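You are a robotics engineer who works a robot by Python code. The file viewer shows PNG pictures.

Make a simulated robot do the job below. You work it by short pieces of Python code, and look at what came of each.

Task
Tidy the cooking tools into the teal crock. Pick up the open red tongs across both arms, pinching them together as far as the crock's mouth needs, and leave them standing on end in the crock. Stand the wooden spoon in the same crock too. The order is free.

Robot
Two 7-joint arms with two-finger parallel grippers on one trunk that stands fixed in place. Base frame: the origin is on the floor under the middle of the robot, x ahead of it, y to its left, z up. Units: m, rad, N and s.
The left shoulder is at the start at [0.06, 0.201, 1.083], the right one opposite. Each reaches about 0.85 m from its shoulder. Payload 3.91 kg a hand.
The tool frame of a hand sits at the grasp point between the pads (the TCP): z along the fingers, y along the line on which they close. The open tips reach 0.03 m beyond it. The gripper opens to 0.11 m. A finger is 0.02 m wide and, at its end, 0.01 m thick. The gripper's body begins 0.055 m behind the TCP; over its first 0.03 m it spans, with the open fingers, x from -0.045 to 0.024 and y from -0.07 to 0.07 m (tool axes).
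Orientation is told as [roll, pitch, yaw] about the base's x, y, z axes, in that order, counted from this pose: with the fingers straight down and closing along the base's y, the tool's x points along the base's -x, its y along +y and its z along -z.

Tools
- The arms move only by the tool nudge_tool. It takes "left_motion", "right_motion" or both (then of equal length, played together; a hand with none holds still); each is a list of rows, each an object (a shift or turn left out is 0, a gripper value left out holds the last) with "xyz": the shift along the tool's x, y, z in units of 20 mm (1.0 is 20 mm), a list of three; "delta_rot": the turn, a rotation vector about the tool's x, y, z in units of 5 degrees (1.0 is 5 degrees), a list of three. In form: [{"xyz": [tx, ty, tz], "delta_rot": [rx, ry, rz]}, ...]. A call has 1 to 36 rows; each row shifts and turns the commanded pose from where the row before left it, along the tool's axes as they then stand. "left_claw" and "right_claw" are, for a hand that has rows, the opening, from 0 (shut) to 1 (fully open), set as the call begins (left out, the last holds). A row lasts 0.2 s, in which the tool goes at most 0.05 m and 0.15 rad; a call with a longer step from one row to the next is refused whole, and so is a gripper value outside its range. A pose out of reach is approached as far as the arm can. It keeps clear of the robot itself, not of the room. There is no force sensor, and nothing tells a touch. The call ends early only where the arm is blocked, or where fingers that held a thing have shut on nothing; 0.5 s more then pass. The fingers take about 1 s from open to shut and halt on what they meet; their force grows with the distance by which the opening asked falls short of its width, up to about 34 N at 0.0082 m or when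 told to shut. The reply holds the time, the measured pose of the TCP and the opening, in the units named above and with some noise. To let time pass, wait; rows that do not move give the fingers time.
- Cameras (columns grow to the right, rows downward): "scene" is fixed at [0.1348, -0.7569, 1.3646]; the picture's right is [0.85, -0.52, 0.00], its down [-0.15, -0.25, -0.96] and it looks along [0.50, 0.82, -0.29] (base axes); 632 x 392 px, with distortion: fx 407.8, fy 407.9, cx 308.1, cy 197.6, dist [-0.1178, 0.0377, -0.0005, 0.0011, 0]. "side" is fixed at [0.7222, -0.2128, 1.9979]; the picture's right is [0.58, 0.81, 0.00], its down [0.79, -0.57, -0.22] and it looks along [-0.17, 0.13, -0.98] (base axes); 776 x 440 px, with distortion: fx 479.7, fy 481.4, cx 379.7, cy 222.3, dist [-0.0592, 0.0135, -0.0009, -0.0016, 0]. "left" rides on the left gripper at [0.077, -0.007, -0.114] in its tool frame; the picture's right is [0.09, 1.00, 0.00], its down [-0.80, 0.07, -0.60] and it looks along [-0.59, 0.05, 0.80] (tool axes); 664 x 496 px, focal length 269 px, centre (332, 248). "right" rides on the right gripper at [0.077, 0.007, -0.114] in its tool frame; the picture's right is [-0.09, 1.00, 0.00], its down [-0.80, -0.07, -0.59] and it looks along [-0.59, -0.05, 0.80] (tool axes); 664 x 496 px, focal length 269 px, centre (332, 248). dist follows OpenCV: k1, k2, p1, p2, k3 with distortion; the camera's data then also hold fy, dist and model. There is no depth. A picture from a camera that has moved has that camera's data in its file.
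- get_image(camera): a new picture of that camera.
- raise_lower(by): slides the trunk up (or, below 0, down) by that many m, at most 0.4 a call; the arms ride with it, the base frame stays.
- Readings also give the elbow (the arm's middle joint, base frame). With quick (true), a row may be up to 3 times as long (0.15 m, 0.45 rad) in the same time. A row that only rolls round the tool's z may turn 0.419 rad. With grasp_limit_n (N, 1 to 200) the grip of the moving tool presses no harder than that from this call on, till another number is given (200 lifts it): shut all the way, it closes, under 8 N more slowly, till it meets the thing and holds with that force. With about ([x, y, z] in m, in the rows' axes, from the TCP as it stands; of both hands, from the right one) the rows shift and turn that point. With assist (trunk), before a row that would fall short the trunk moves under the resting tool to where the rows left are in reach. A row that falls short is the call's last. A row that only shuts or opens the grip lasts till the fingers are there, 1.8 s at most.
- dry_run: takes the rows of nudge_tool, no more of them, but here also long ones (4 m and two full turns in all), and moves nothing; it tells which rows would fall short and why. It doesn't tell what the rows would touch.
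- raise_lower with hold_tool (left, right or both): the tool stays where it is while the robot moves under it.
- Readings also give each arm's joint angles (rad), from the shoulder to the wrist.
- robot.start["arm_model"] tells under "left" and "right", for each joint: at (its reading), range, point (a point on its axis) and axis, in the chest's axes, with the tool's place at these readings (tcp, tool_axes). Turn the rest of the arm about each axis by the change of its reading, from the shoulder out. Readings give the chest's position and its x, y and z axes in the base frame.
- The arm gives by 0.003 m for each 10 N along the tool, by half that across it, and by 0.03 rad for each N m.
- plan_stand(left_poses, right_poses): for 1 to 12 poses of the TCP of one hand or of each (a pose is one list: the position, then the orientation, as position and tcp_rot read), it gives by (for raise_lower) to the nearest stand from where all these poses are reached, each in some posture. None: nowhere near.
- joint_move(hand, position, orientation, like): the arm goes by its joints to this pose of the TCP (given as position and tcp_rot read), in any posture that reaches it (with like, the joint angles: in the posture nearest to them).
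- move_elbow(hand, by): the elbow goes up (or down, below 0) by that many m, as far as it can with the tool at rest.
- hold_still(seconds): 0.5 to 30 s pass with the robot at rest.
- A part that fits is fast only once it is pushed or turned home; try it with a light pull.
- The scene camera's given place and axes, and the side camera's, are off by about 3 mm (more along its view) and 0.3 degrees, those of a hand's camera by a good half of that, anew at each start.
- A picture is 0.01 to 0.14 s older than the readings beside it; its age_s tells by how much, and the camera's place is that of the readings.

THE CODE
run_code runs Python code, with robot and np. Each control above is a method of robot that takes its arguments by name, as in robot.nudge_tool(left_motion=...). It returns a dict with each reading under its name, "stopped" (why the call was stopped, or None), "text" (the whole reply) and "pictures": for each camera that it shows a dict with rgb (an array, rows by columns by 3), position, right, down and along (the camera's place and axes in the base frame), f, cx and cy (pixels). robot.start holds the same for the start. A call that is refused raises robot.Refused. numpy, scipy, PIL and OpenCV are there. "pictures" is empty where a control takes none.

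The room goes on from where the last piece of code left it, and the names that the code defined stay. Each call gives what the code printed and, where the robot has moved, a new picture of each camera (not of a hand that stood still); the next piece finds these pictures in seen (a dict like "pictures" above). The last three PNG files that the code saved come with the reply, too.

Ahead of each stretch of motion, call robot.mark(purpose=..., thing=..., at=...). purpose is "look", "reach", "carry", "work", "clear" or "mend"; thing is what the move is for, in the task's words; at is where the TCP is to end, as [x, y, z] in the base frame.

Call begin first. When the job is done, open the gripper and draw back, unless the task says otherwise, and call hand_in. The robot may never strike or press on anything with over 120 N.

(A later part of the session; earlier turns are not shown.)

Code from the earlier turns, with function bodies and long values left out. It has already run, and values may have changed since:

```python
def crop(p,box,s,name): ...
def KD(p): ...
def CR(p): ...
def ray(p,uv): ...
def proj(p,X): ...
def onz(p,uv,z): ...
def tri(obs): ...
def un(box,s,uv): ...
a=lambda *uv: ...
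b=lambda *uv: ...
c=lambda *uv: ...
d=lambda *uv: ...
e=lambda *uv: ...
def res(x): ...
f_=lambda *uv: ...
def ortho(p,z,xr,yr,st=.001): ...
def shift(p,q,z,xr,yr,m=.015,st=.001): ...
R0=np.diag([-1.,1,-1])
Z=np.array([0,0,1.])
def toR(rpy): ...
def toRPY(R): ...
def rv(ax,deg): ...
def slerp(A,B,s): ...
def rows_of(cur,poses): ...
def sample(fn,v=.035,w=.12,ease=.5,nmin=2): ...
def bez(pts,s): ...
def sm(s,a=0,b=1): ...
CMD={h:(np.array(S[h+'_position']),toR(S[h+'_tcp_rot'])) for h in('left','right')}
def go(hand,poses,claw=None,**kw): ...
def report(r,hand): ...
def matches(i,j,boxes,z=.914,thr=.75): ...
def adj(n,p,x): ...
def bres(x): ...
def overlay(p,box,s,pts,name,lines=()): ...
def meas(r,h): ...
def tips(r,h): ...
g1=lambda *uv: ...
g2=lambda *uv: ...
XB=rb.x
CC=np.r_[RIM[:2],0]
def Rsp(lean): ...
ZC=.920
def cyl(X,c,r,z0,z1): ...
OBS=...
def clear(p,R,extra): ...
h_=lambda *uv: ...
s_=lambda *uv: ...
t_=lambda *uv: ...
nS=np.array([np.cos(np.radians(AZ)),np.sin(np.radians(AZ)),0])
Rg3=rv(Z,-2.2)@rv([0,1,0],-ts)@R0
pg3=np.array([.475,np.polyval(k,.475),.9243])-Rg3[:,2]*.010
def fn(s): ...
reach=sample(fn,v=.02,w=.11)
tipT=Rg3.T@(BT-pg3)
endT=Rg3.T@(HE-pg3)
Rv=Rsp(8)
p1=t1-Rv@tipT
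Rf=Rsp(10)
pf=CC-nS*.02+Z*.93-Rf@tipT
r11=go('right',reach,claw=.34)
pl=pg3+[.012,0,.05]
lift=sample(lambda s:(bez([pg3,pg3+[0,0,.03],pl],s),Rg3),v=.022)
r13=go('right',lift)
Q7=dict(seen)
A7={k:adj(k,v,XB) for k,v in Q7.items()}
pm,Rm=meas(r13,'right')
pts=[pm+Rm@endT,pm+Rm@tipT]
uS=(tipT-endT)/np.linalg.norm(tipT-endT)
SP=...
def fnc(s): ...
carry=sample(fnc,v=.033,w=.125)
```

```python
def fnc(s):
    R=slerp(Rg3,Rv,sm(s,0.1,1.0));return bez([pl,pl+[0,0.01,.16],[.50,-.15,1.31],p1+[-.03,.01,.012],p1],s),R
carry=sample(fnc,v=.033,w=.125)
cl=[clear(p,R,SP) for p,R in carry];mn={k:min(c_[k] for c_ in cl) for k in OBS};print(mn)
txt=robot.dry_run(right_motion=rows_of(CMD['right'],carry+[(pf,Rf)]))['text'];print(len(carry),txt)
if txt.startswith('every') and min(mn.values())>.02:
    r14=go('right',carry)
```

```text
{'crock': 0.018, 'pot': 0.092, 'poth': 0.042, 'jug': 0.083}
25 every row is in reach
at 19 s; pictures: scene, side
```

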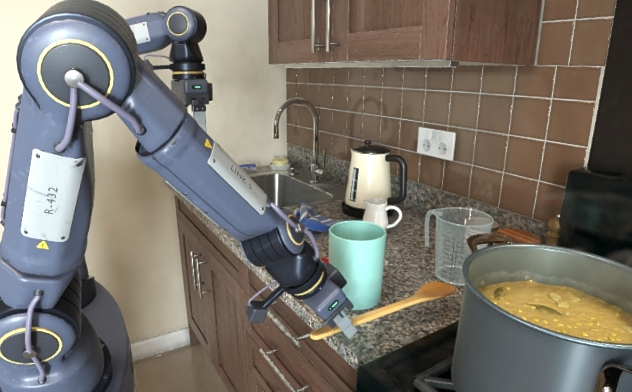

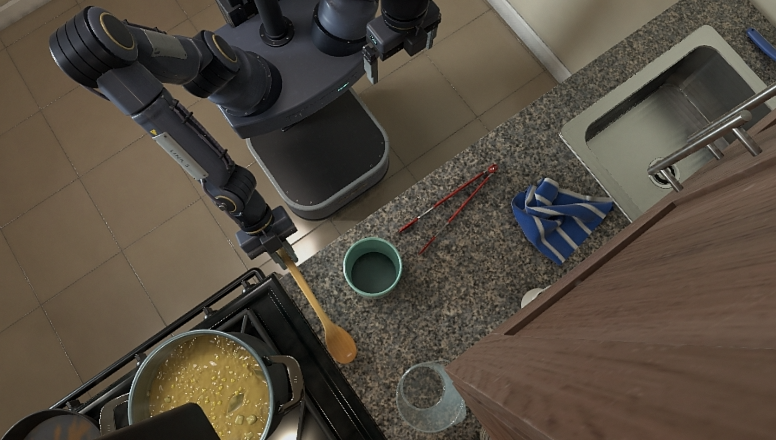

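```python
def fnc(s):
    R=slerp(Rg3,Rv,sm(s,0.1,1.0));return bez([pl,pl+[0,0.01,.16],[.50,-.155,1.32],p1+[-.03,.008,.026],p1],s),R
carry=sample(fnc,v=.033,w=.125)
cl=[clear(p,R,SP) for p,R in carry];mn={k:min(c_[k] for c_ in cl) for k in OBS};print(mn)
txt=robot.dry_run(right_motion=rows_of(CMD['right'],carry+[(pf,Rf)]))['text'];print(len(carry),txt)
if txt.startswith('every') and min(mn.values())>.02:
    r14=go('right',carry)
    Q8={k:robot.get_image(camera=k)['pictures'][k] for k in('scene','side','right')};A8={k:adj(k,v,XB) for k,v in Q8.items()}
    pm,Rm=meas(r14,'right');pts=[pm+Rm@endT,pm+Rm@tipT];print(pts)
    ring=lambda r,z:np.array([CC+[r*np.cos(t),r*np.sin(t),z] for t in np.linspace(0,6.29,40)])
    overlay(A8['scene'],(290,40,450,260),5,pts,'b.png',[ring(.0576,1.0686)])
    overlay(A8['side'],(290,190,420,320),7,pts,'c.png',[ring(.0576,1.0686)])
```

```text
{'crock': 0.026, 'pot': 0.092, 'poth': 0.041, 'jug': 0.084}
26 every row is in reach
right stopped None pos [ 0.5952 -0.2074  1.3576] err [-0.0002 -0.0007  0.0017] rot err [ 0.0006 -0.0019 -0.0032] w 0.0174
 q [0.188, 0.473, 0.248, 0.777, 0.517, 1.4, 2.016] elbow [0.2108, -0.3322, 1.352] chest [0.0015, -0.0008, 1.0827] t 25.1
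[array([ 0.5956, -0.2073,  1.4139]), array([ 0.6155, -0.1648,  1.0988])]
at 25 s; pictures: scene, right, side, b.png, c.png
```

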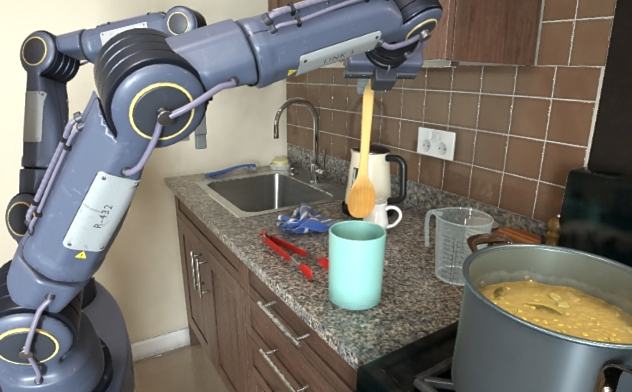

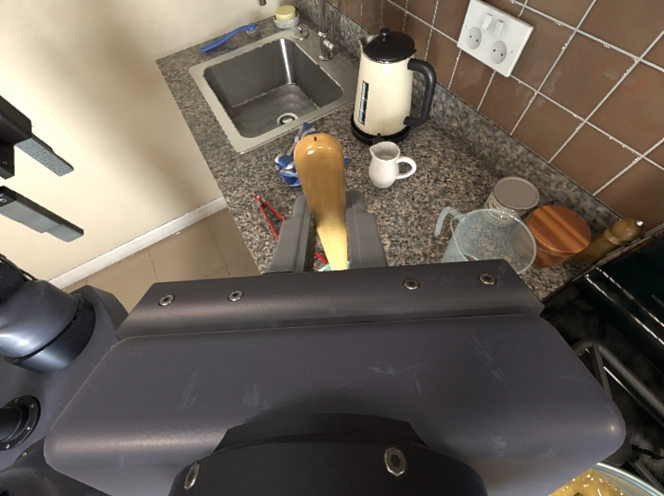

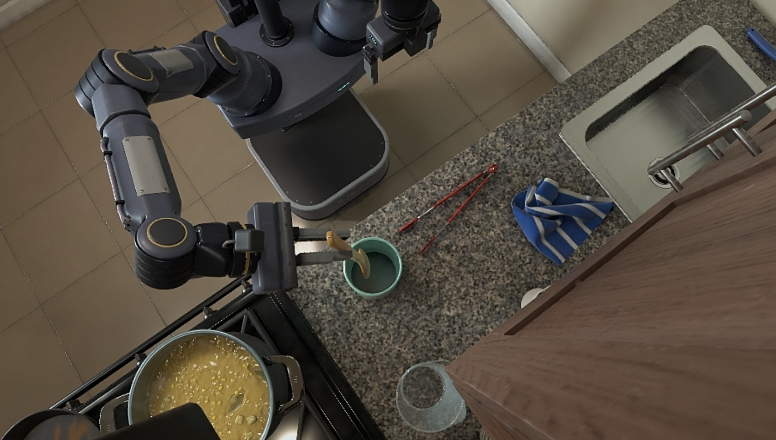

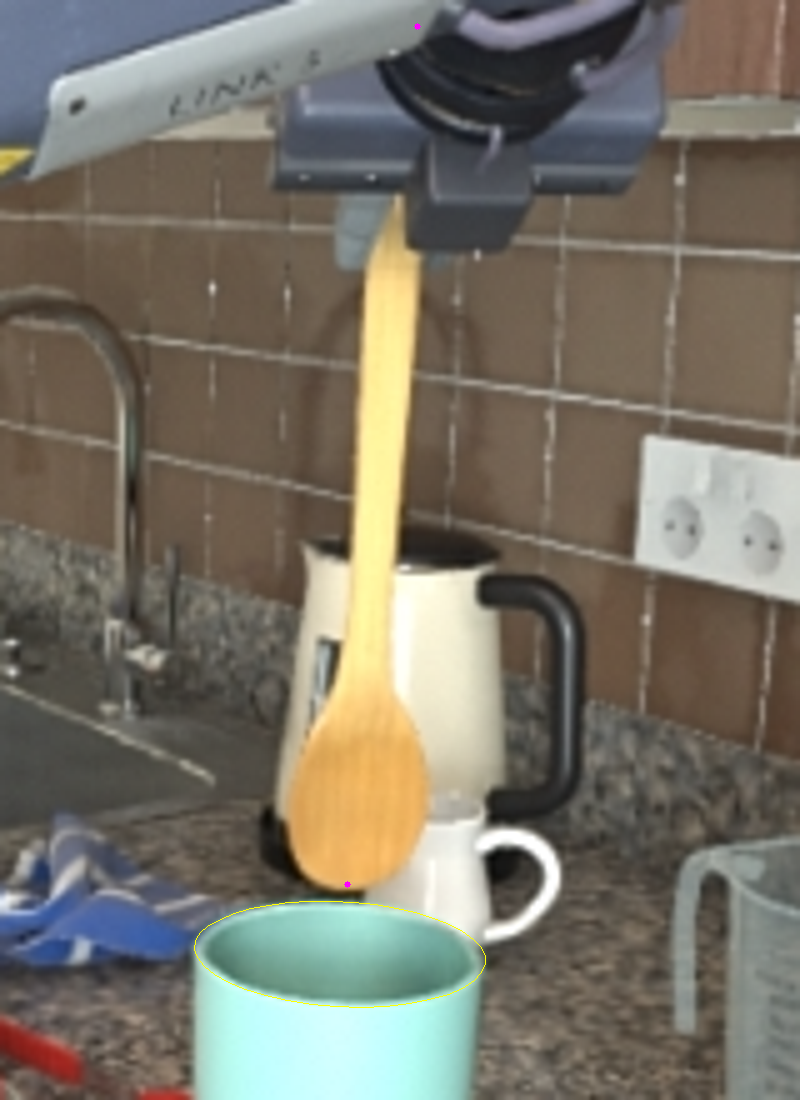

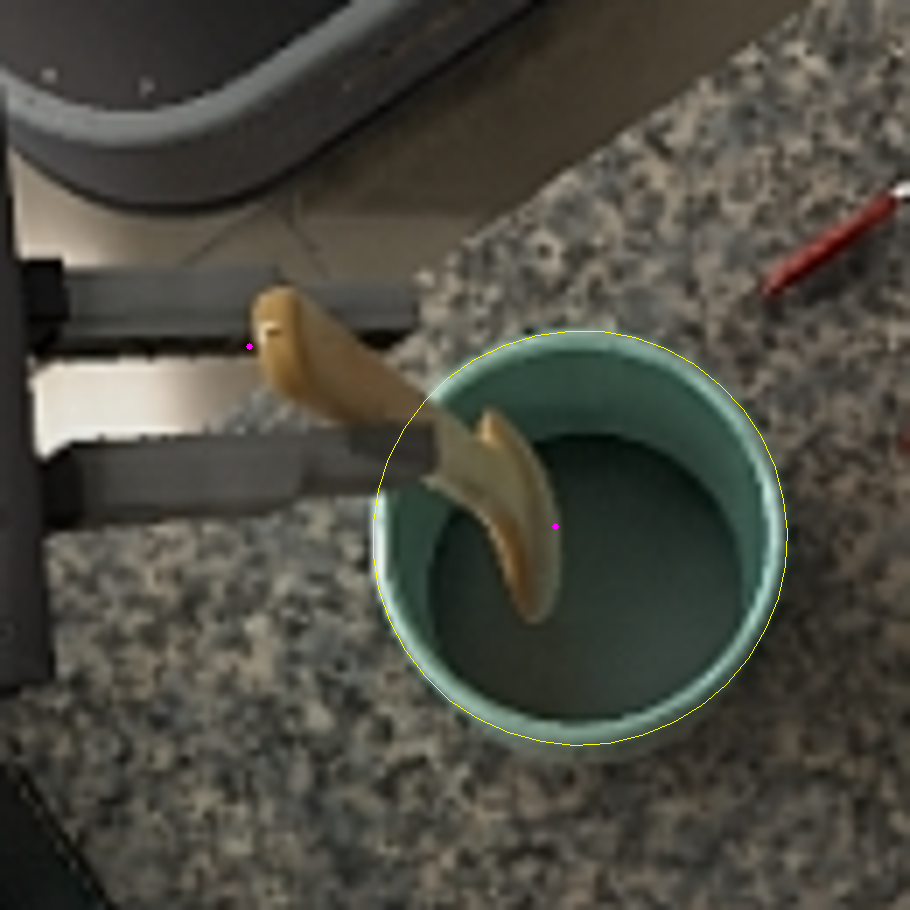

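```python
Rf=Rsp(10);tf=CC-nS*.0185+Z*.9285
p0,Ra=CMD['right'];t0=p0+Ra@tipT
def fn(s):
    R=slerp(Ra,Rf,s);return t0+(tf-t0)*s-R@tipT,R
poses=[fn(s) for s in(.06,.19,.36,.53,.70,.84,.93,.975,1)]
r15=go('right',poses)
def snap(ks=('scene','side')):
    return {k:adj(k,robot.get_image(camera=k)['pictures'][k],XB) for k in ks}
A9=snap()
pm,Rm=meas(r15,'right');pts=[pm+Rm@endT,pm+Rm@tipT];print(pts)
overlay(A9['side'],(300,200,430,330),7,pts,'c.png',[ring(.0576,1.0686)])
```

```text
right stopped None pos [ 0.586  -0.225   1.1863] err [0.0007 0.0007 0.0007] rot err [-0.0027 -0.0019 -0.0029] w 0.0174
 q [0.461, 0.452, 0.319, 1.33, 0.695, 1.096, 1.527] elbow [0.1927, -0.3668, 1.3453] chest [0.0019, -0.001, 1.0808] t 27.2
[array([ 0.5854, -0.2264,  1.2426]), array([ 0.6106, -0.1753,  0.9291])]
at 27 s; pictures: scene, right, side, c.png
```

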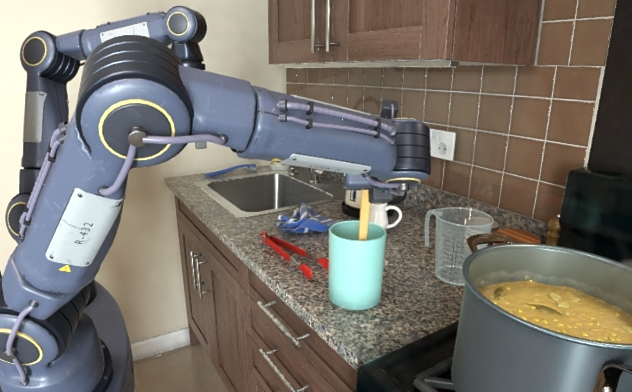

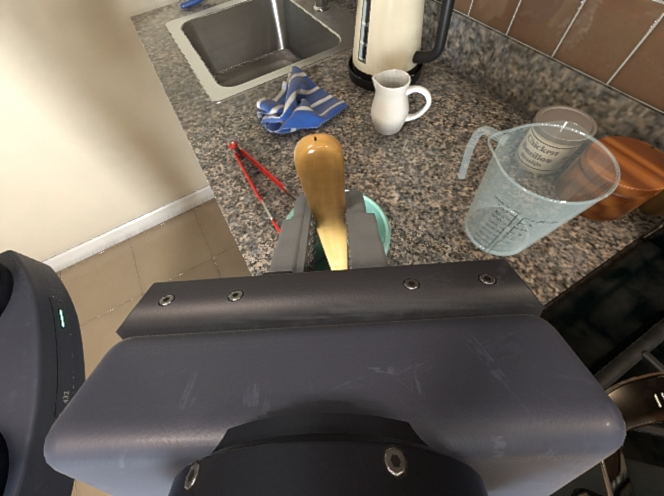

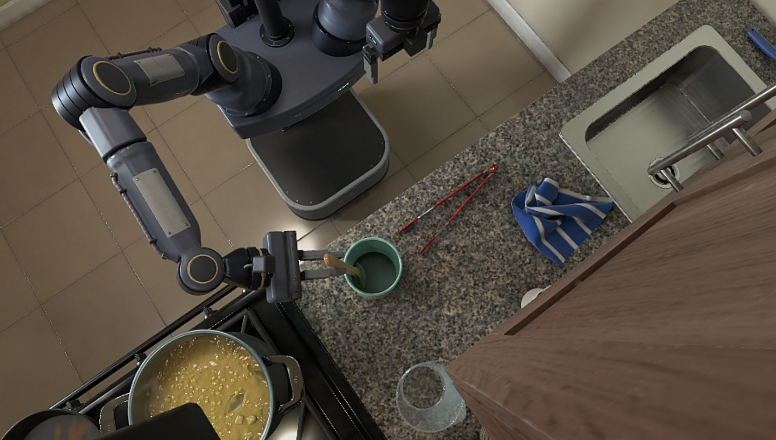

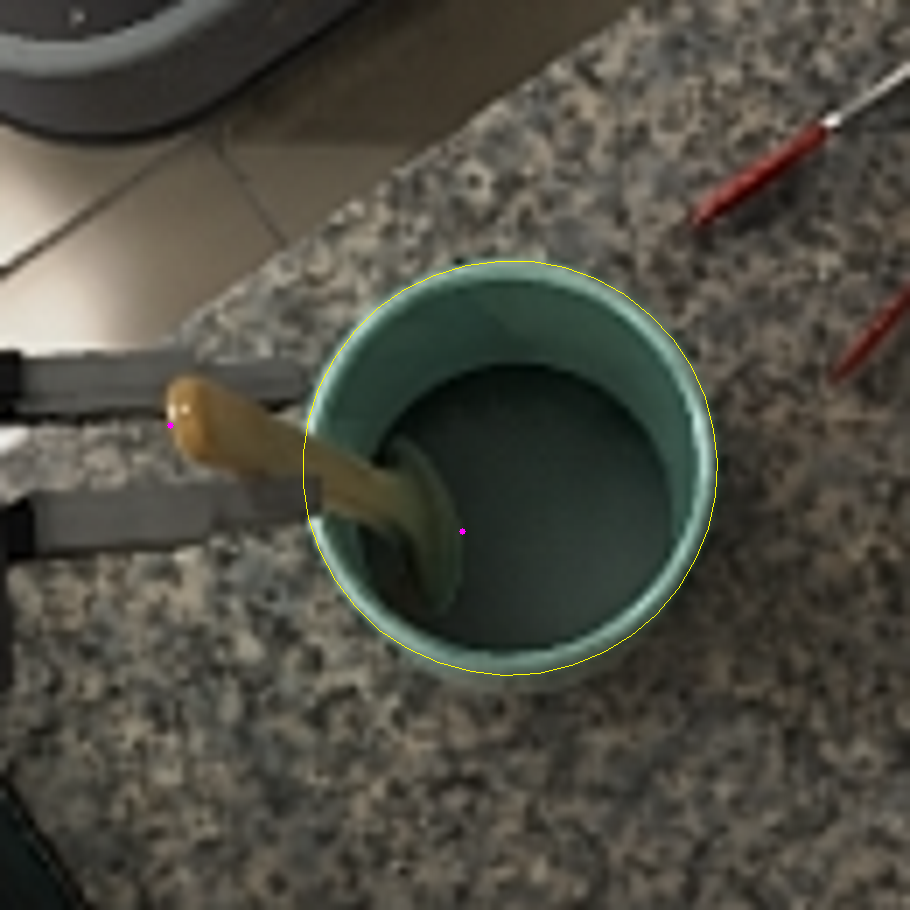

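```python
p0,Ra=CMD['right'];park=np.array([.43,-.30,1.26])
poses=sample(lambda s:(bez([p0,p0-Ra[:,2]*.11,park],s),Ra),v=.035)
txt=robot.dry_run(right_motion=rows_of(CMD['right'],poses))['text'];print(len(poses),txt)
if txt.startswith('every'):
    robot.mark(purpose='clear',thing='wooden spoon',at=park.tolist())
    r16=go('right',[CMD['right']],claw=.6)
    r17=go('right',poses)
    A10=snap()
    overlay(A10['side'],(300,200,430,330),7,[],'c.png',[ring(.0576,1.0686)])
    pts=[tri(o)[0] for o in([a(478,367),b(408,440),c(145,230)],[a(559,456),c(178,367)],[a(614,269),b(298,342),c(405,245)],[a(676,328),b(381,317),c(413,344)],[a(849,115),b(170,212),c(817,312)])]
    TN,TF,GN,GF,HG=pts;print(np.array(pts))
    overlay(A10['side'],(385,150,515,270),7,pts,'b.png')
```

```text
8 every row is in reach
right stopped None pos [ 0.5859 -0.2247  1.1864] err [0.0006 0.001  0.0008] rot err [ 0.0018 -0.0019 -0.0033] w 0.066
 q [0.463, 0.452, 0.321, 1.332, 0.7, 1.096, 1.525] elbow [0.1912, -0.3693, 1.3457] chest [0.0018, -0.001, 1.0808] t 28.2
right stopped None pos [ 0.431  -0.3021  1.2597] err [ 0.001  -0.0021 -0.0003] rot err [ 0.004  -0.0021 -0.0045] w 0.066
 q [0.728, 0.024, 0.227, 1.541, 0.829, 1.489, 1.431] elbow [0.0681, -0.3205, 1.3988] chest [0.0022, -0.002, 1.0815] t 30.3
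[[ 0.5745 -0.0585  0.9308]
 [ 0.6408 -0.0508  0.9358]
 [ 0.5725  0.04    0.9361]
 [ 0.6211  0.0456  0.9361]
 [ 0.5807  0.2012  0.9478]]
at 30 s; pictures: scene, right, side, c.png, b.png
```

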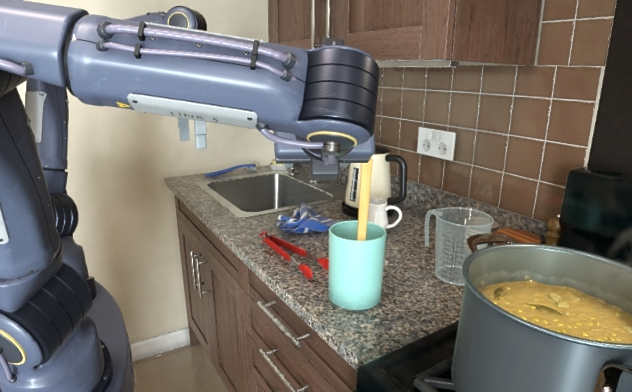

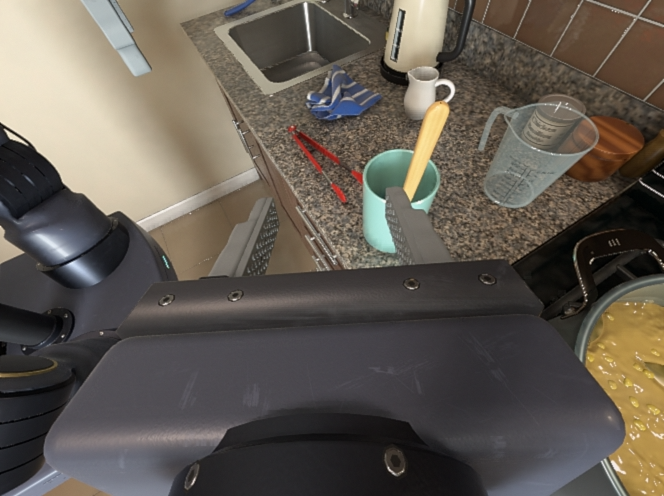

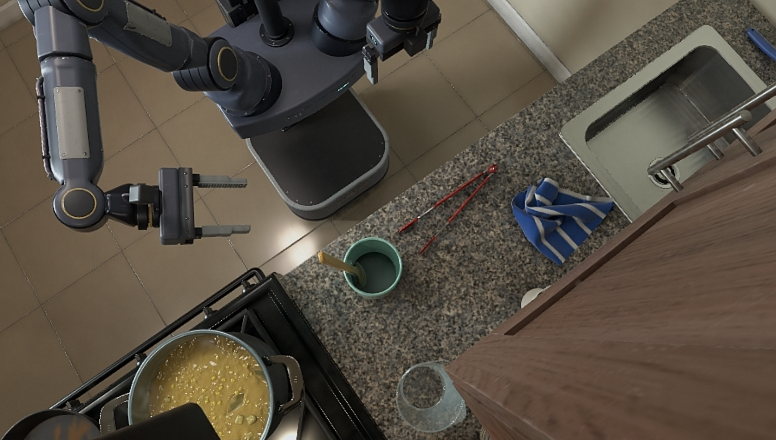

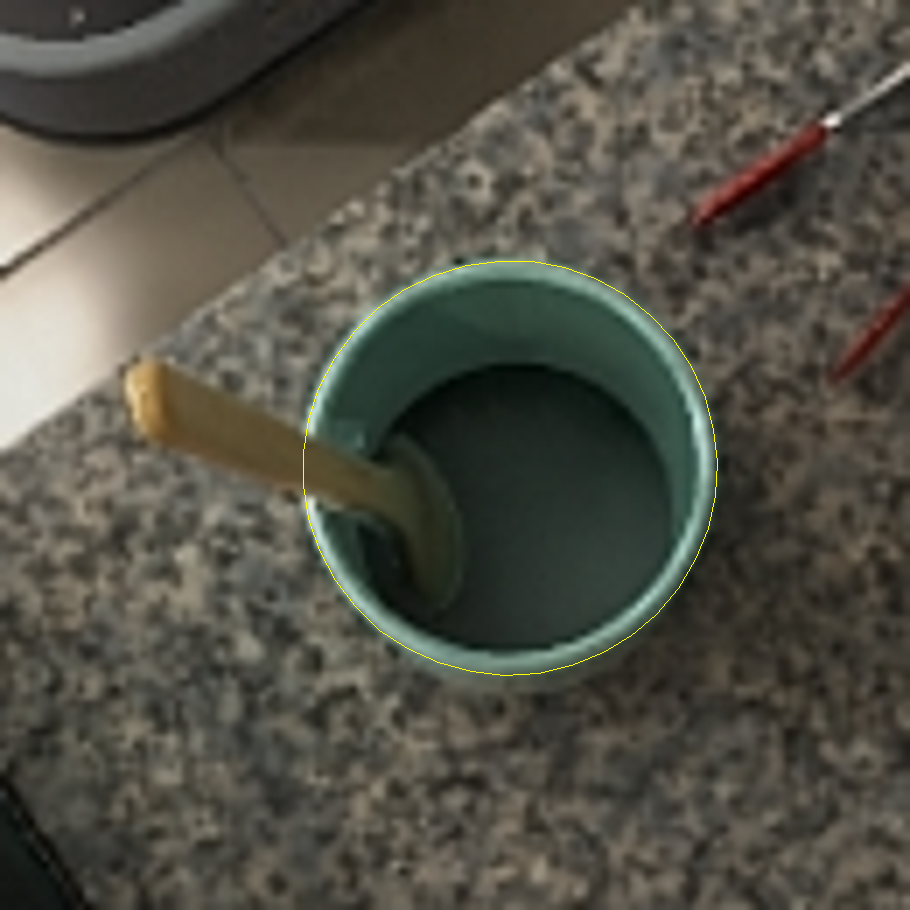

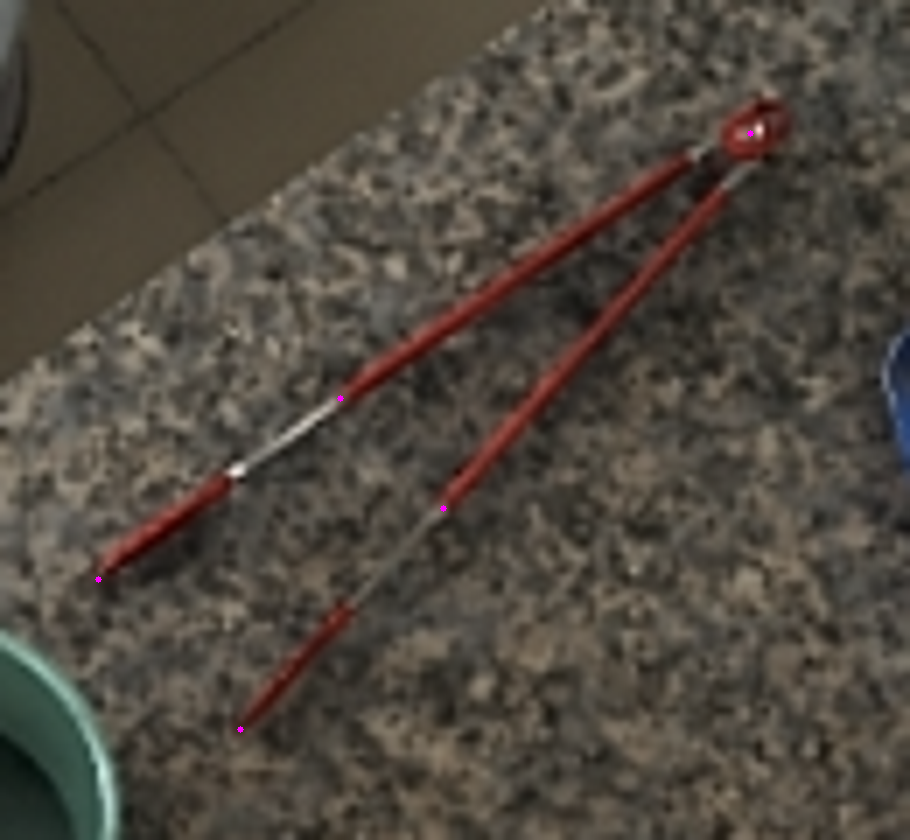

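```python
uT=(TN+TF)/2-HG;uT[2]=0;LT=np.linalg.norm(uT);uT/=LT;azT=np.degrees(np.arctan2(uT[1],uT[0]));print(LT,azT)
tt=20
# camera on the tips' side
Rloc=rv([0,1,0],-tt)@rv(Z,180)@R0
RgT=rv(Z,azT)@Rloc
cT=np.r_[HG[:2],.935]+uT*.08
zT=ZC+.0018+.03*np.cos(np.radians(tt))+.01*np.sin(np.radians(tt))
pgT=cT+RgT[:,2]*((zT-cT[2])/RgT[2,2])
preT=pgT+[0,.012,.055]
AZT=-75
def Rtg(lean): return rv(Z,AZT-180)@rv([0,1,0],90+lean)@Rloc
mT=-np.array([np.cos(np.radians(AZT)),np.sin(np.radians(AZT)),0]);oT=np.cross(mT,Z)
ttip=RgT.T@(np.r_[HG[:2],.935]+uT*.26-pgT)
RvT=Rtg(5);plT=pgT+[0,0,.05];p1T=CC+mT*.01+oT*.006+Z*1.097-RvT@ttip
def fnt(s):
    return bez([plT,plT+[0,0,.15],[.60,.02,1.28],p1T+[0,.05,.02],p1T],s),slerp(RgT,RvT,sm(s,.06,1))
carry=sample(fnt,v=.035,w=.135)
RfT=Rtg(10);pfT=CC+mT*.008+oT*.005+Z*.929-RfT@ttip
p0,Ra=CMD['left']
reach=sample(lambda s:(bez([p0,preT+[-.03,.03,.17],preT],s),slerp(Ra,RgT,s)),v=.035,w=.135)
print(pgT,pfT,RfT[:,2],oT,len(reach),len(carry))
for p,R in carry[::3]: print(p,p+R@ttip,p-R[:,2]*.205)
txt=robot.dry_run(left_motion=rows_of(CMD['left'],reach[2::3]+[(pgT,RgT),(plT,RgT)]+carry+[(pfT,RfT)]))['text'];print(txt)
if txt.startswith('every'):
    robot.mark(purpose='reach',thing='red tongs',at=pgT.tolist())
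    r18=go('left',reach,claw=.66)
```

```text
0.2572639502606224 -83.99054985370468
[0.5884 0.1283 0.9534] [ 0.6076 -0.1011  1.1097] [ 0.2549 -0.9513 -0.1736] [ 0.9659  0.2588 -0.    ] 15 27
[0.5884 0.128  1.0154] [ 0.608  -0.0576  0.997 ] [0.5811 0.1978 1.208 ]
[0.5904 0.11   1.1058] [ 0.5945 -0.0764  1.0851] [0.5701 0.1774 1.2983]
[0.5938 0.0801 1.1681] [ 0.5564 -0.1002  1.1326] [0.5367 0.1478 1.353 ]
[0.5969 0.0533 1.206 ] [ 0.5269 -0.11    1.1455] [0.5081 0.1312 1.3735]
[0.5999 0.0273 1.2338] [ 0.5113 -0.1104  1.1421] [0.4894 0.1238 1.3771]
[0.6028 0.0014 1.2552] [ 0.5125 -0.1061  1.1308] [0.484  0.122  1.3709]
[ 0.6056 -0.0251  1.2715] [ 0.5308 -0.1027  1.1179] [0.4932 0.1213 1.3606]
[ 0.6085 -0.0535  1.2827] [ 0.5639 -0.1061  1.1082] [0.516  0.1164 1.3505]
[ 0.6113 -0.0891  1.2869] [ 0.607  -0.1254  1.1029] [0.5494 0.0984 1.3419]
every row is in reach
left stopped None pos [0.5881 0.1406 1.0085] err [-0.0003  0.0003  0.0001] rot err [ 0.002   0.0011 -0.003 ] w 0.0729
 q [-0.237, 0.787, -0.311, 1.222, 0.236, 1.133, 1.587] elbow [0.2932, 0.231, 1.3252] chest [0.0023, -0.0006, 1.0824] t 34.3
at 34 s; pictures: scene, left, side
```

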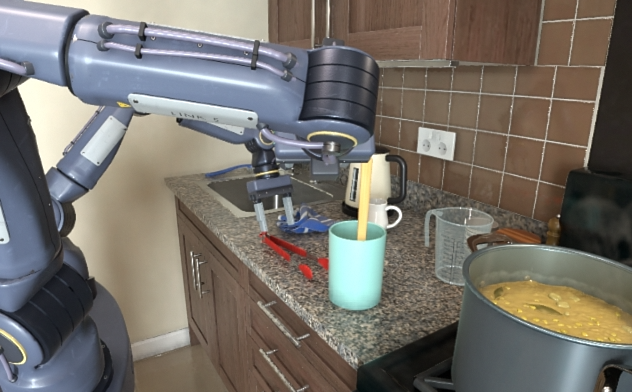

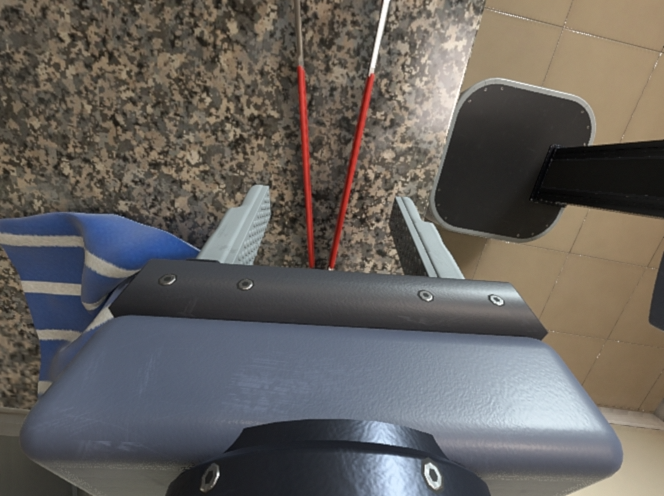

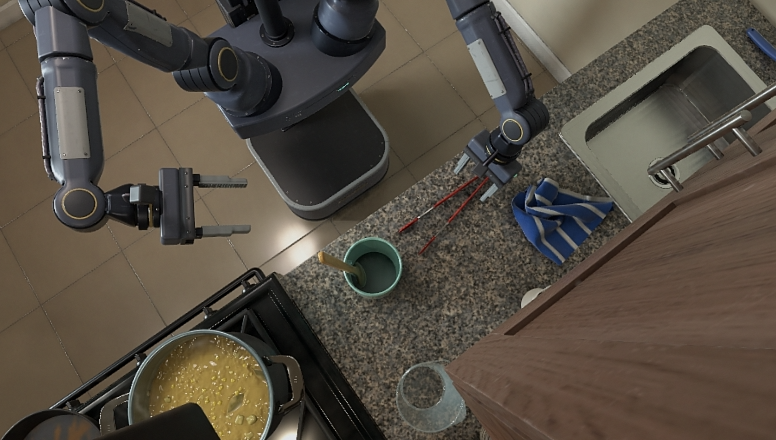

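```python
A11={k:adj(k,v,XB) for k,v in seen.items()}
pL=A11['left'];im=pL['rgb'].astype(int)
red=(im[...,0]>90)&(im[...,0]>2.2*im[...,1])&(im[...,0]>2.2*im[...,2])
vs,us=np.nonzero(red)
X=np.array([onz(pL,(u_,v_),.939) for u_,v_ in zip(us,vs)])
s=(X-cT)@uT;y=(X-cT)@RgT[:,1]
print(s.min(),s.max())
ks=[np.polyfit(s[m],y[m],1) for m in(y>0,y<0)];print(ks,np.degrees((ks[0][0]+ks[1][0])/2),(ks[0][1]+ks[1][1])/2)
overlay(pL,(220,40,450,280),4,np.r_[tips(r18,'left'),[cT,GN,GF,HG]],'a.png')
```

```text
-0.06398162681693703 0.07648587023555528
[array([0.1109, 0.0095]), array([-0.1146, -0.0208])] -0.10551964127036143 -0.005675226309473641
at 34 s; pictures: a.png
```

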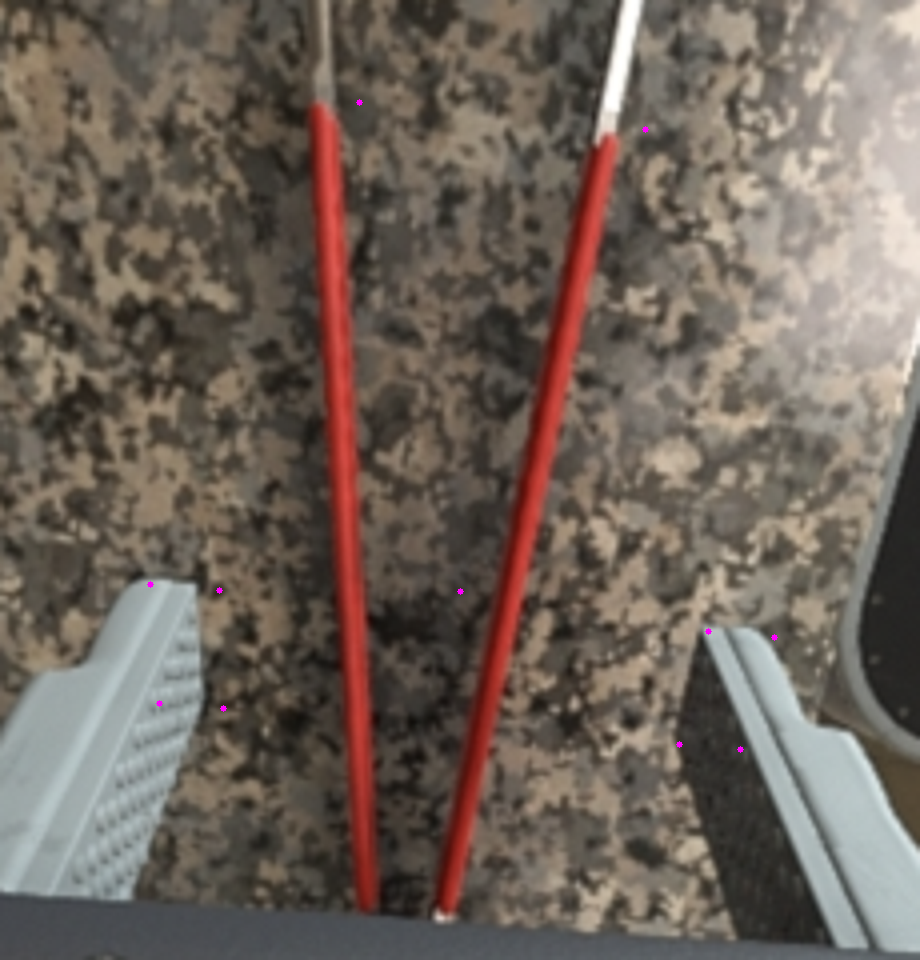

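```python
pgT2=pgT-RgT[:,1]*.0035
p0,Ra=CMD['left']
poses=sample(lambda s:(bez([p0,pgT2+[0,.002,.025],pgT2],s),RgT),v=.022)
r19=go('left',poses)
if r19['stopped'] is None and np.linalg.norm(np.array(r19['left_position'])-pgT2)<.004:
    r20=go('left',[CMD['left']],claw=0)
    A12=snap(('scene','side','right'))
    crop(A12['scene'],(230,190,350,300),8,'a.png')
    crop(A12['right'],(260,90,400,220),7,'b.png')
```

```text
left stopped None pos [0.591  0.1288 0.9534] err [-0.0009  0.0001 -0.    ] rot err [ 0.002   0.0011 -0.003 ] w 0.0729
 q [-0.213, 0.876, -0.293, 1.255, 0.258, 1.012, 1.557] elbow [0.3123, 0.2217, 1.3047] chest [0.0024, -0.0006, 1.0824] t 35.8
left stopped None pos [0.5909 0.1292 0.9532] err [-0.001   0.0005 -0.0002] rot err [-0.0016 -0.003  -0.0057] w 0.0124
 q [-0.209, 0.873, -0.29, 1.26, 0.26, 1.005, 1.55] elbow [0.3148, 0.2276, 1.306] chest [0.0024, -0.0006, 1.0824] t 36.9
at 37 s; pictures: scene, left, side, a.png, b.png
```

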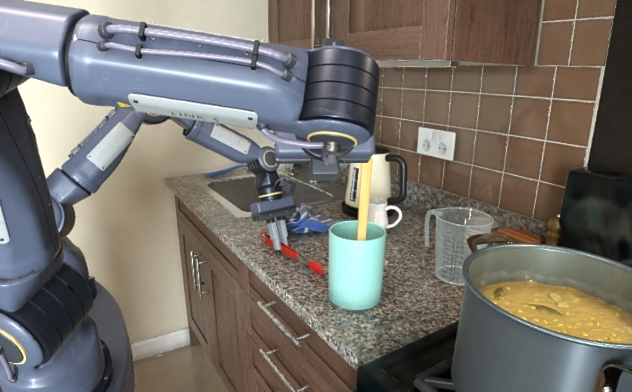

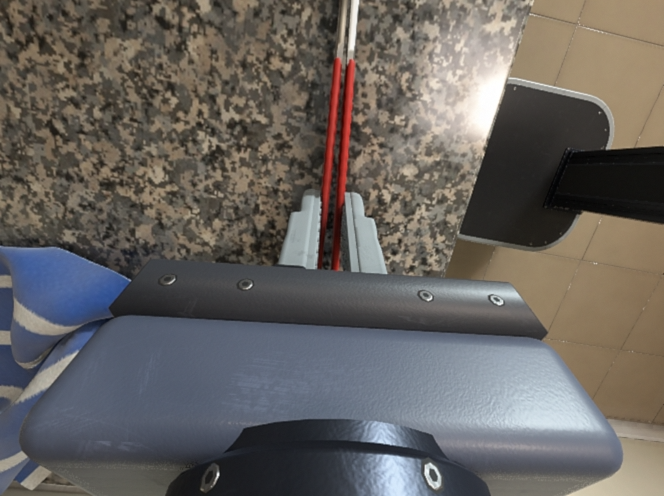

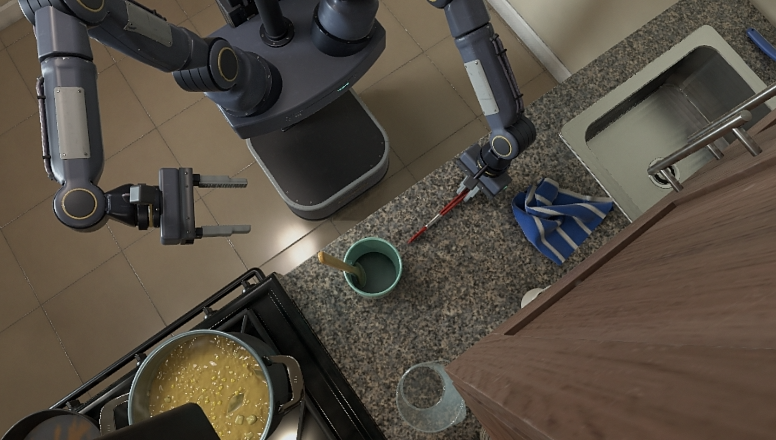

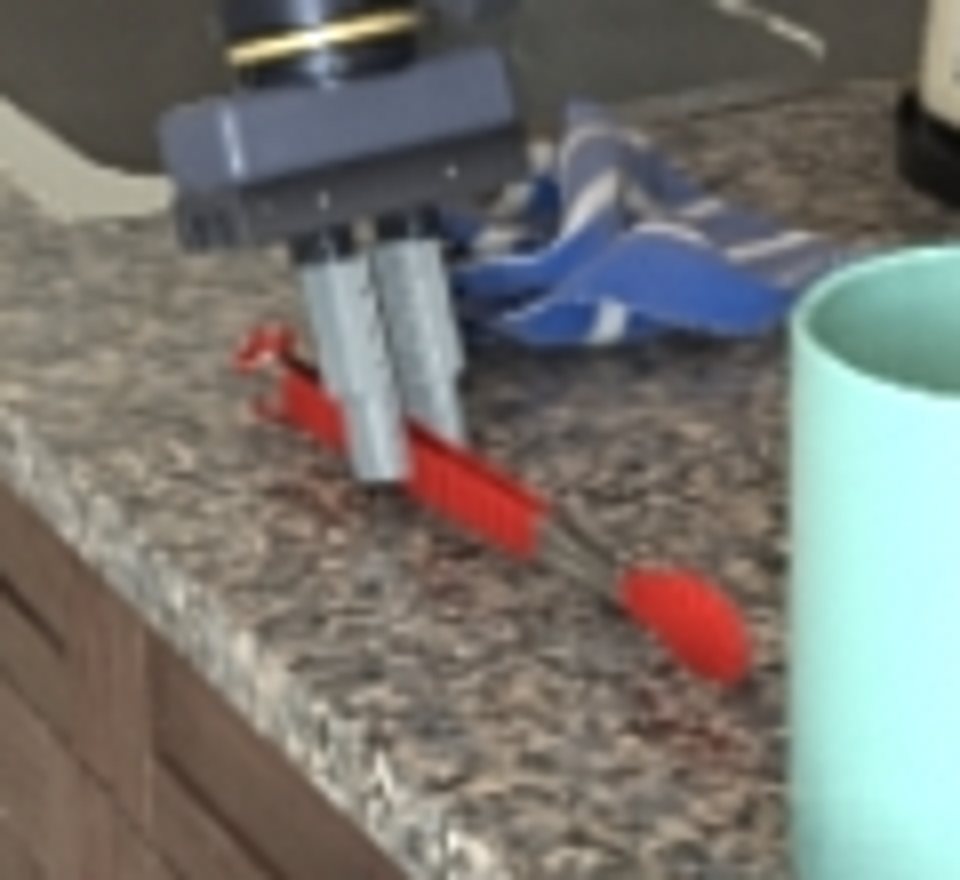

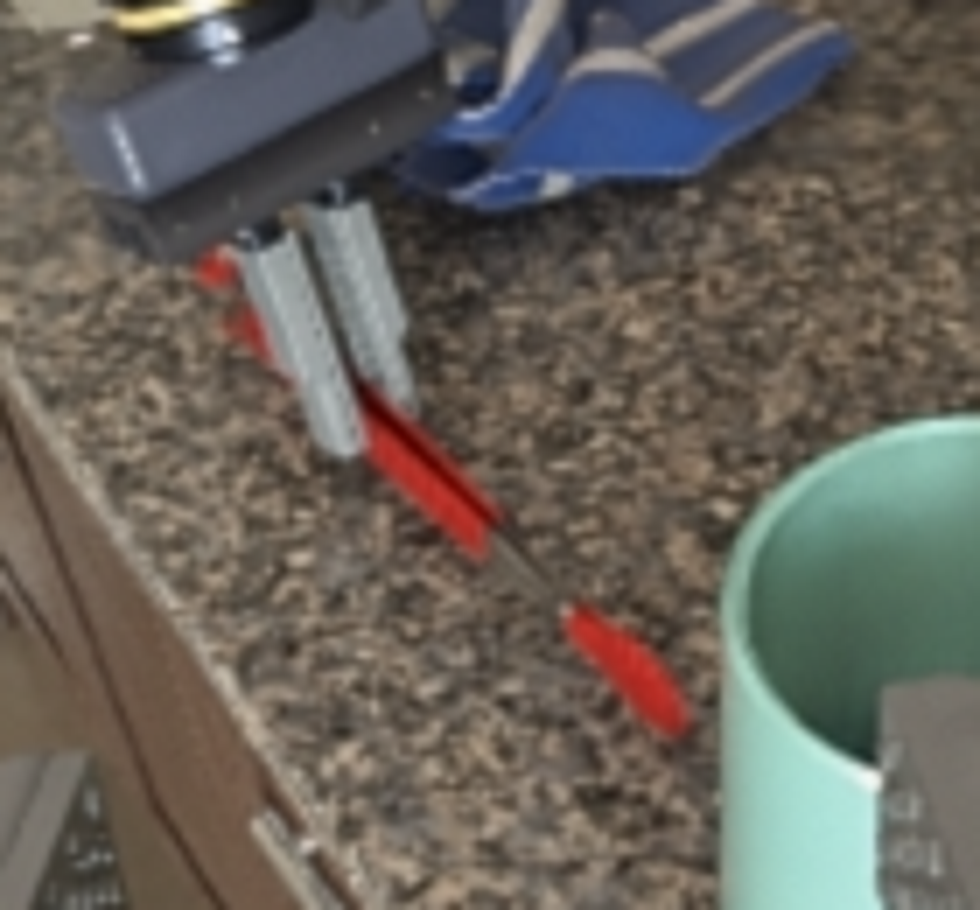

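```python
def redmask(p):
    im=p['rgb'].astype(int);return (im[...,0]>60)&(im[...,0]>2.2*im[...,1])&(im[...,0]>2.2*im[...,2])
def redtop(p):
    m=redmask(p)[:270,300:380];return np.nonzero(m.sum(1)>=6)[0].min()
top0=redtop(seen['left'])
plT=pgT2+[0,0,.045]
lift=sample(lambda s:(pgT2+(plT-pgT2)*s,RgT),v=.025)
carry=sample(fnt,v=.035,w=.135)
thg=RgT.T@(np.r_[HG[:2],.935]-uT*.02-pgT)
TG=np.array([np.r_[thg+(ttip-thg)*s,.016] for s in np.linspace(0,.945,14)])
cl=[clear(p,R,TG) for p,R in carry];mn={k:min(c_[k] for c_ in cl) for k in OBS};print(mn)
txt=robot.dry_run(left_motion=rows_of(CMD['left'],lift+carry+[(pfT,RfT)]))['text'];print(txt)
if txt.startswith('every') and min(mn.values())>.02:
    robot.mark(purpose='carry',thing='red tongs',at=pfT.tolist())
    r21=go('left',lift)
    top1=redtop(robot.get_image(camera='left')['pictures']['left']);print(top0,top1)
    if abs(top1-top0)<=3 and r21['left_width']>.011:
        r22=go('left',carry)
        A13=snap(('scene','side','right'))
        pm,Rm=meas(r22,'left');pts=[pm+Rm@thg,pm+Rm@ttip];print(pts)
        overlay(A13['side'],(310,190,450,320),7,pts,'c.png',[ring(.0576,1.0686)])
        overlay(A13['right'],(330,0,500,230),4,pts,'b.png',[ring(.0576,1.0686)])
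        overlay(A13['scene'],(300,150,410,260),8,pts,'a.png',[ring(.0576,1.0686)])
```

```text
{'crock': 0.027, 'pot': 0.257, 'poth': 0.209, 'jug': 0.187}
every row is in reach
left stopped None pos [0.5914 0.1298 0.9977] err [-0.0005  0.0011 -0.0007] rot err [-0.0004  0.0047 -0.0034] w 0.0122
 q [-0.241, 0.817, -0.304, 1.216, 0.244, 1.11, 1.592] elbow [0.3024, 0.2255, 1.3188] chest [0.0024, -0.0006, 1.0824] t 38.0
60 61
left stopped None pos [ 0.6115 -0.1145  1.281 ] err [-0.0007 -0.0002 -0.0004] rot err [ 0.      0.0038 -0.0025] w 0.0127
 q [-0.028, 0.859, 0.805, 0.991, 0.159, 0.75, -1.051] elbow [0.319, 0.2692, 1.292] chest [0.0024, -0.0007, 1.0824] t 44.0
[array([ 0.6145, -0.1244,  1.3755]), array([ 0.6197, -0.148 ,  1.0966])]
at 44 s; pictures: scene, left, side, c.png, b.png, a.png
```

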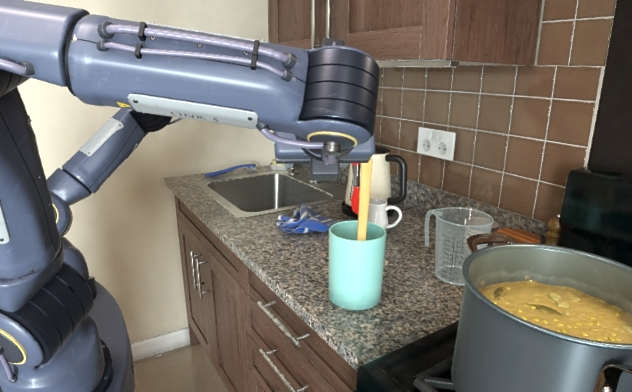

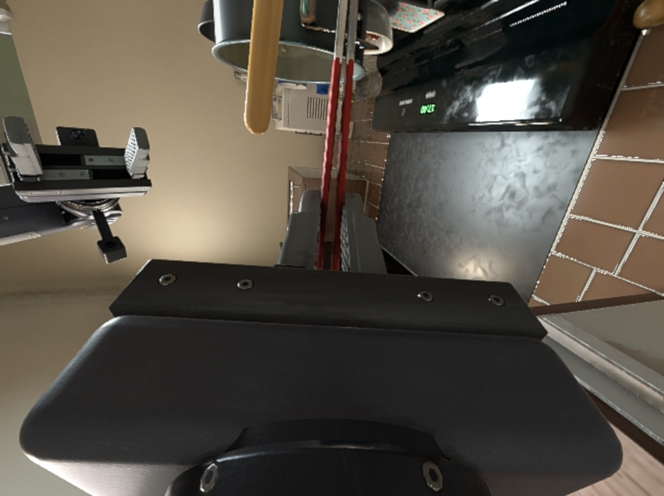

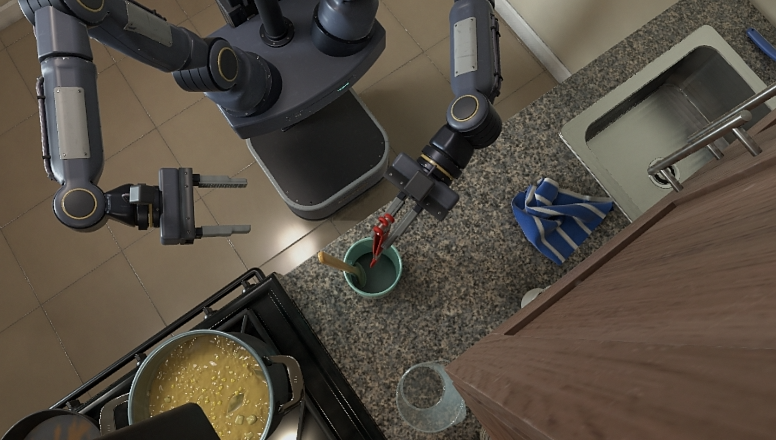

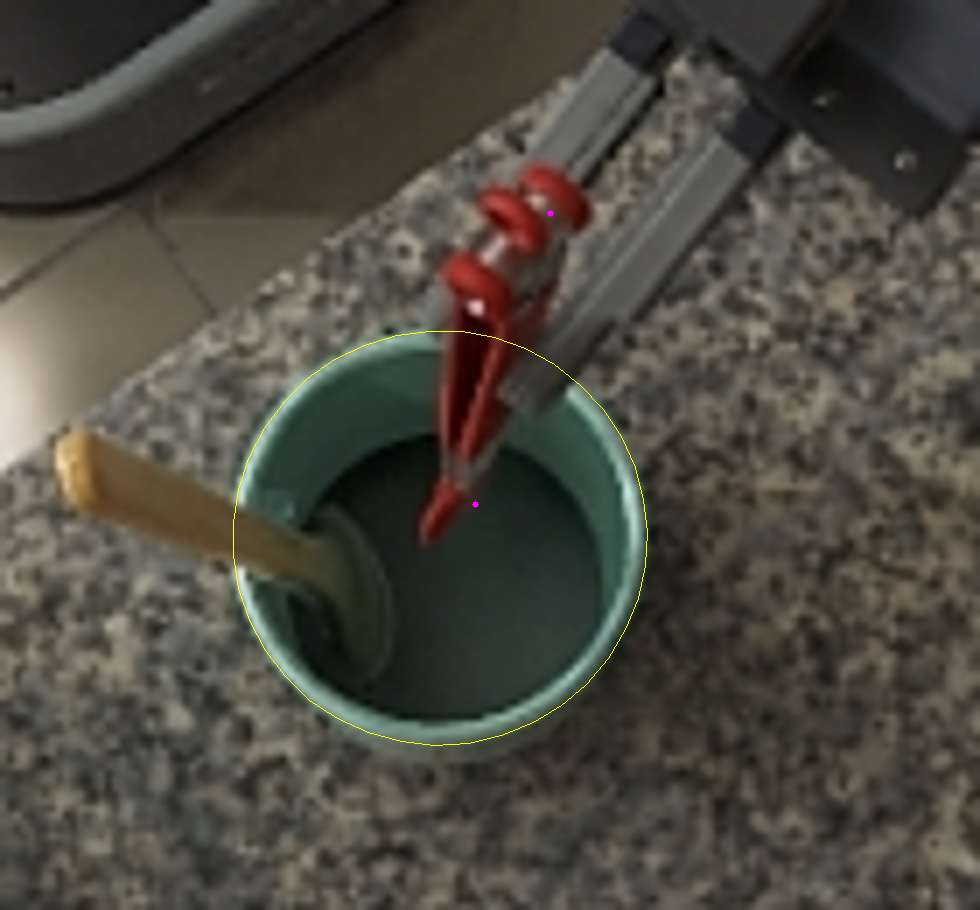

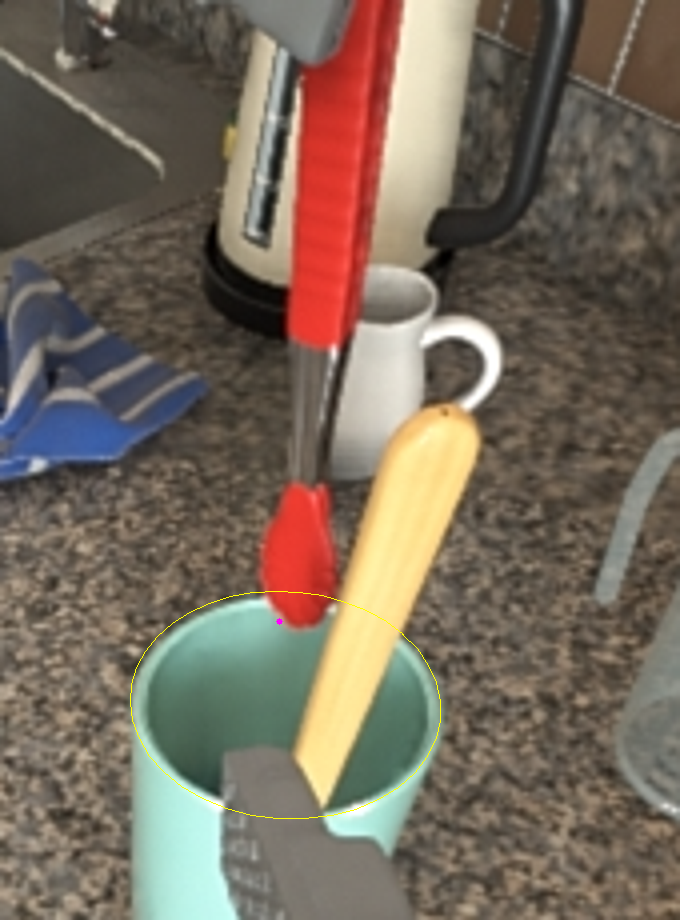

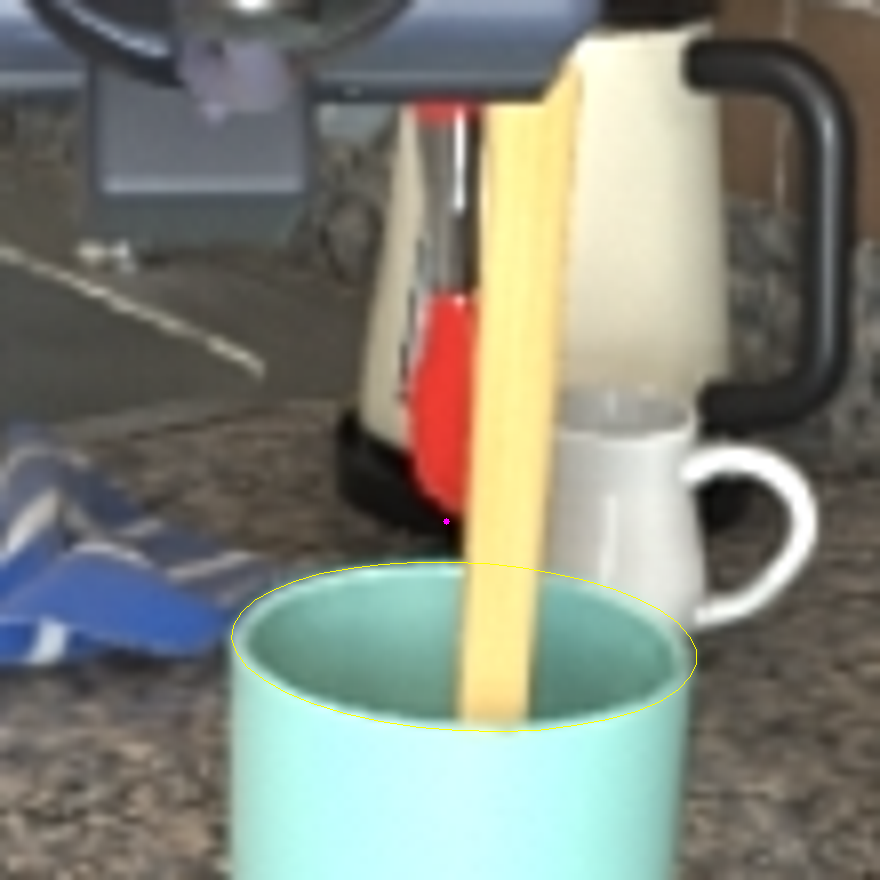

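```python
sd=lambda *uv:(A13['side'],un((310,190),7,uv));rg=lambda *uv:(A13['right'],un((330,0),4,uv));sc=lambda *uv:(A13['scene'],un((300,150),8,uv))
Tm,er=tri([sd(447,509),rg(299,625),sc(462,517)]);print(Tm,er,Tm-pts[1])
Hm=onz(*sd(515,240),Tm[2]+.257);print(Hm,'lean m,o',np.degrees((Hm-Tm)@mT/.257),np.degrees((Hm-Tm)@oT/.257))
print('grip end',tri([rg(322,343),sc(452,120),sd(457,455)]))
print('spoon top',tri([sd(72,465),rg(446,409)]))
ttip2=Rm.T@(Tm-pm);thg2=Rm.T@(Hm-pm)
RfT=Rtg(10.5);tfT=CC+mT*.008+oT*.005+Z*.928
pfT=tfT-RfT@ttip2;Hf=pfT+RfT@thg2
atrim=tfT+(Hf-tfT)*(1.069-tfT[2])/(Hf[2]-tfT[2]);print(pfT,'at rim m,o',(atrim-CC)@mT,(atrim-CC)@oT)
print('finger low',pfT+RfT@[.01,0,.03],'body low',pfT+RfT@[.024,0,-.055],clear(pfT,RfT,np.zeros((0,4))))
pp=[tfT+oT*s1*.037+mT*(.005+s2*.015)+Z*.027 for s1 in(-1,1) for s2 in(-1,0,1)]
overlay(A13['side'],(330,225,420,310),9,pp,'c.png')
```

```text
[ 0.6184 -0.1563  1.101 ] [array([-0.1,  1. ]), array([-1.7,  0.3]), array([ 0.2, -0.4])] [-0.0013 -0.0084  0.0045]
[ 0.6119 -0.1306  1.358 ] lean m,o 5.912167032089556 0.07186079341995068
grip end (array([ 0.6168, -0.1499,  1.1983]), [array([ 1.2, -0.2]), array([0.9, 0.4]), array([ 0.2, -1.8])])
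spoon top (array([ 0.5755, -0.2286,  1.2361]), [array([-0.2,  0.5]), array([-1.1, -0.3])])
[ 0.6086 -0.0916  1.103 ] at rim m,o 0.03655150249267561 0.004621792852839224
finger low [ 0.6158 -0.1186  1.0882] body low [ 0.5935 -0.0354  1.0884] {'crock': 0.01, 'pot': 0.289, 'poth': 0.242, 'jug': 0.198}
at 44 s; pictures: c.png
```

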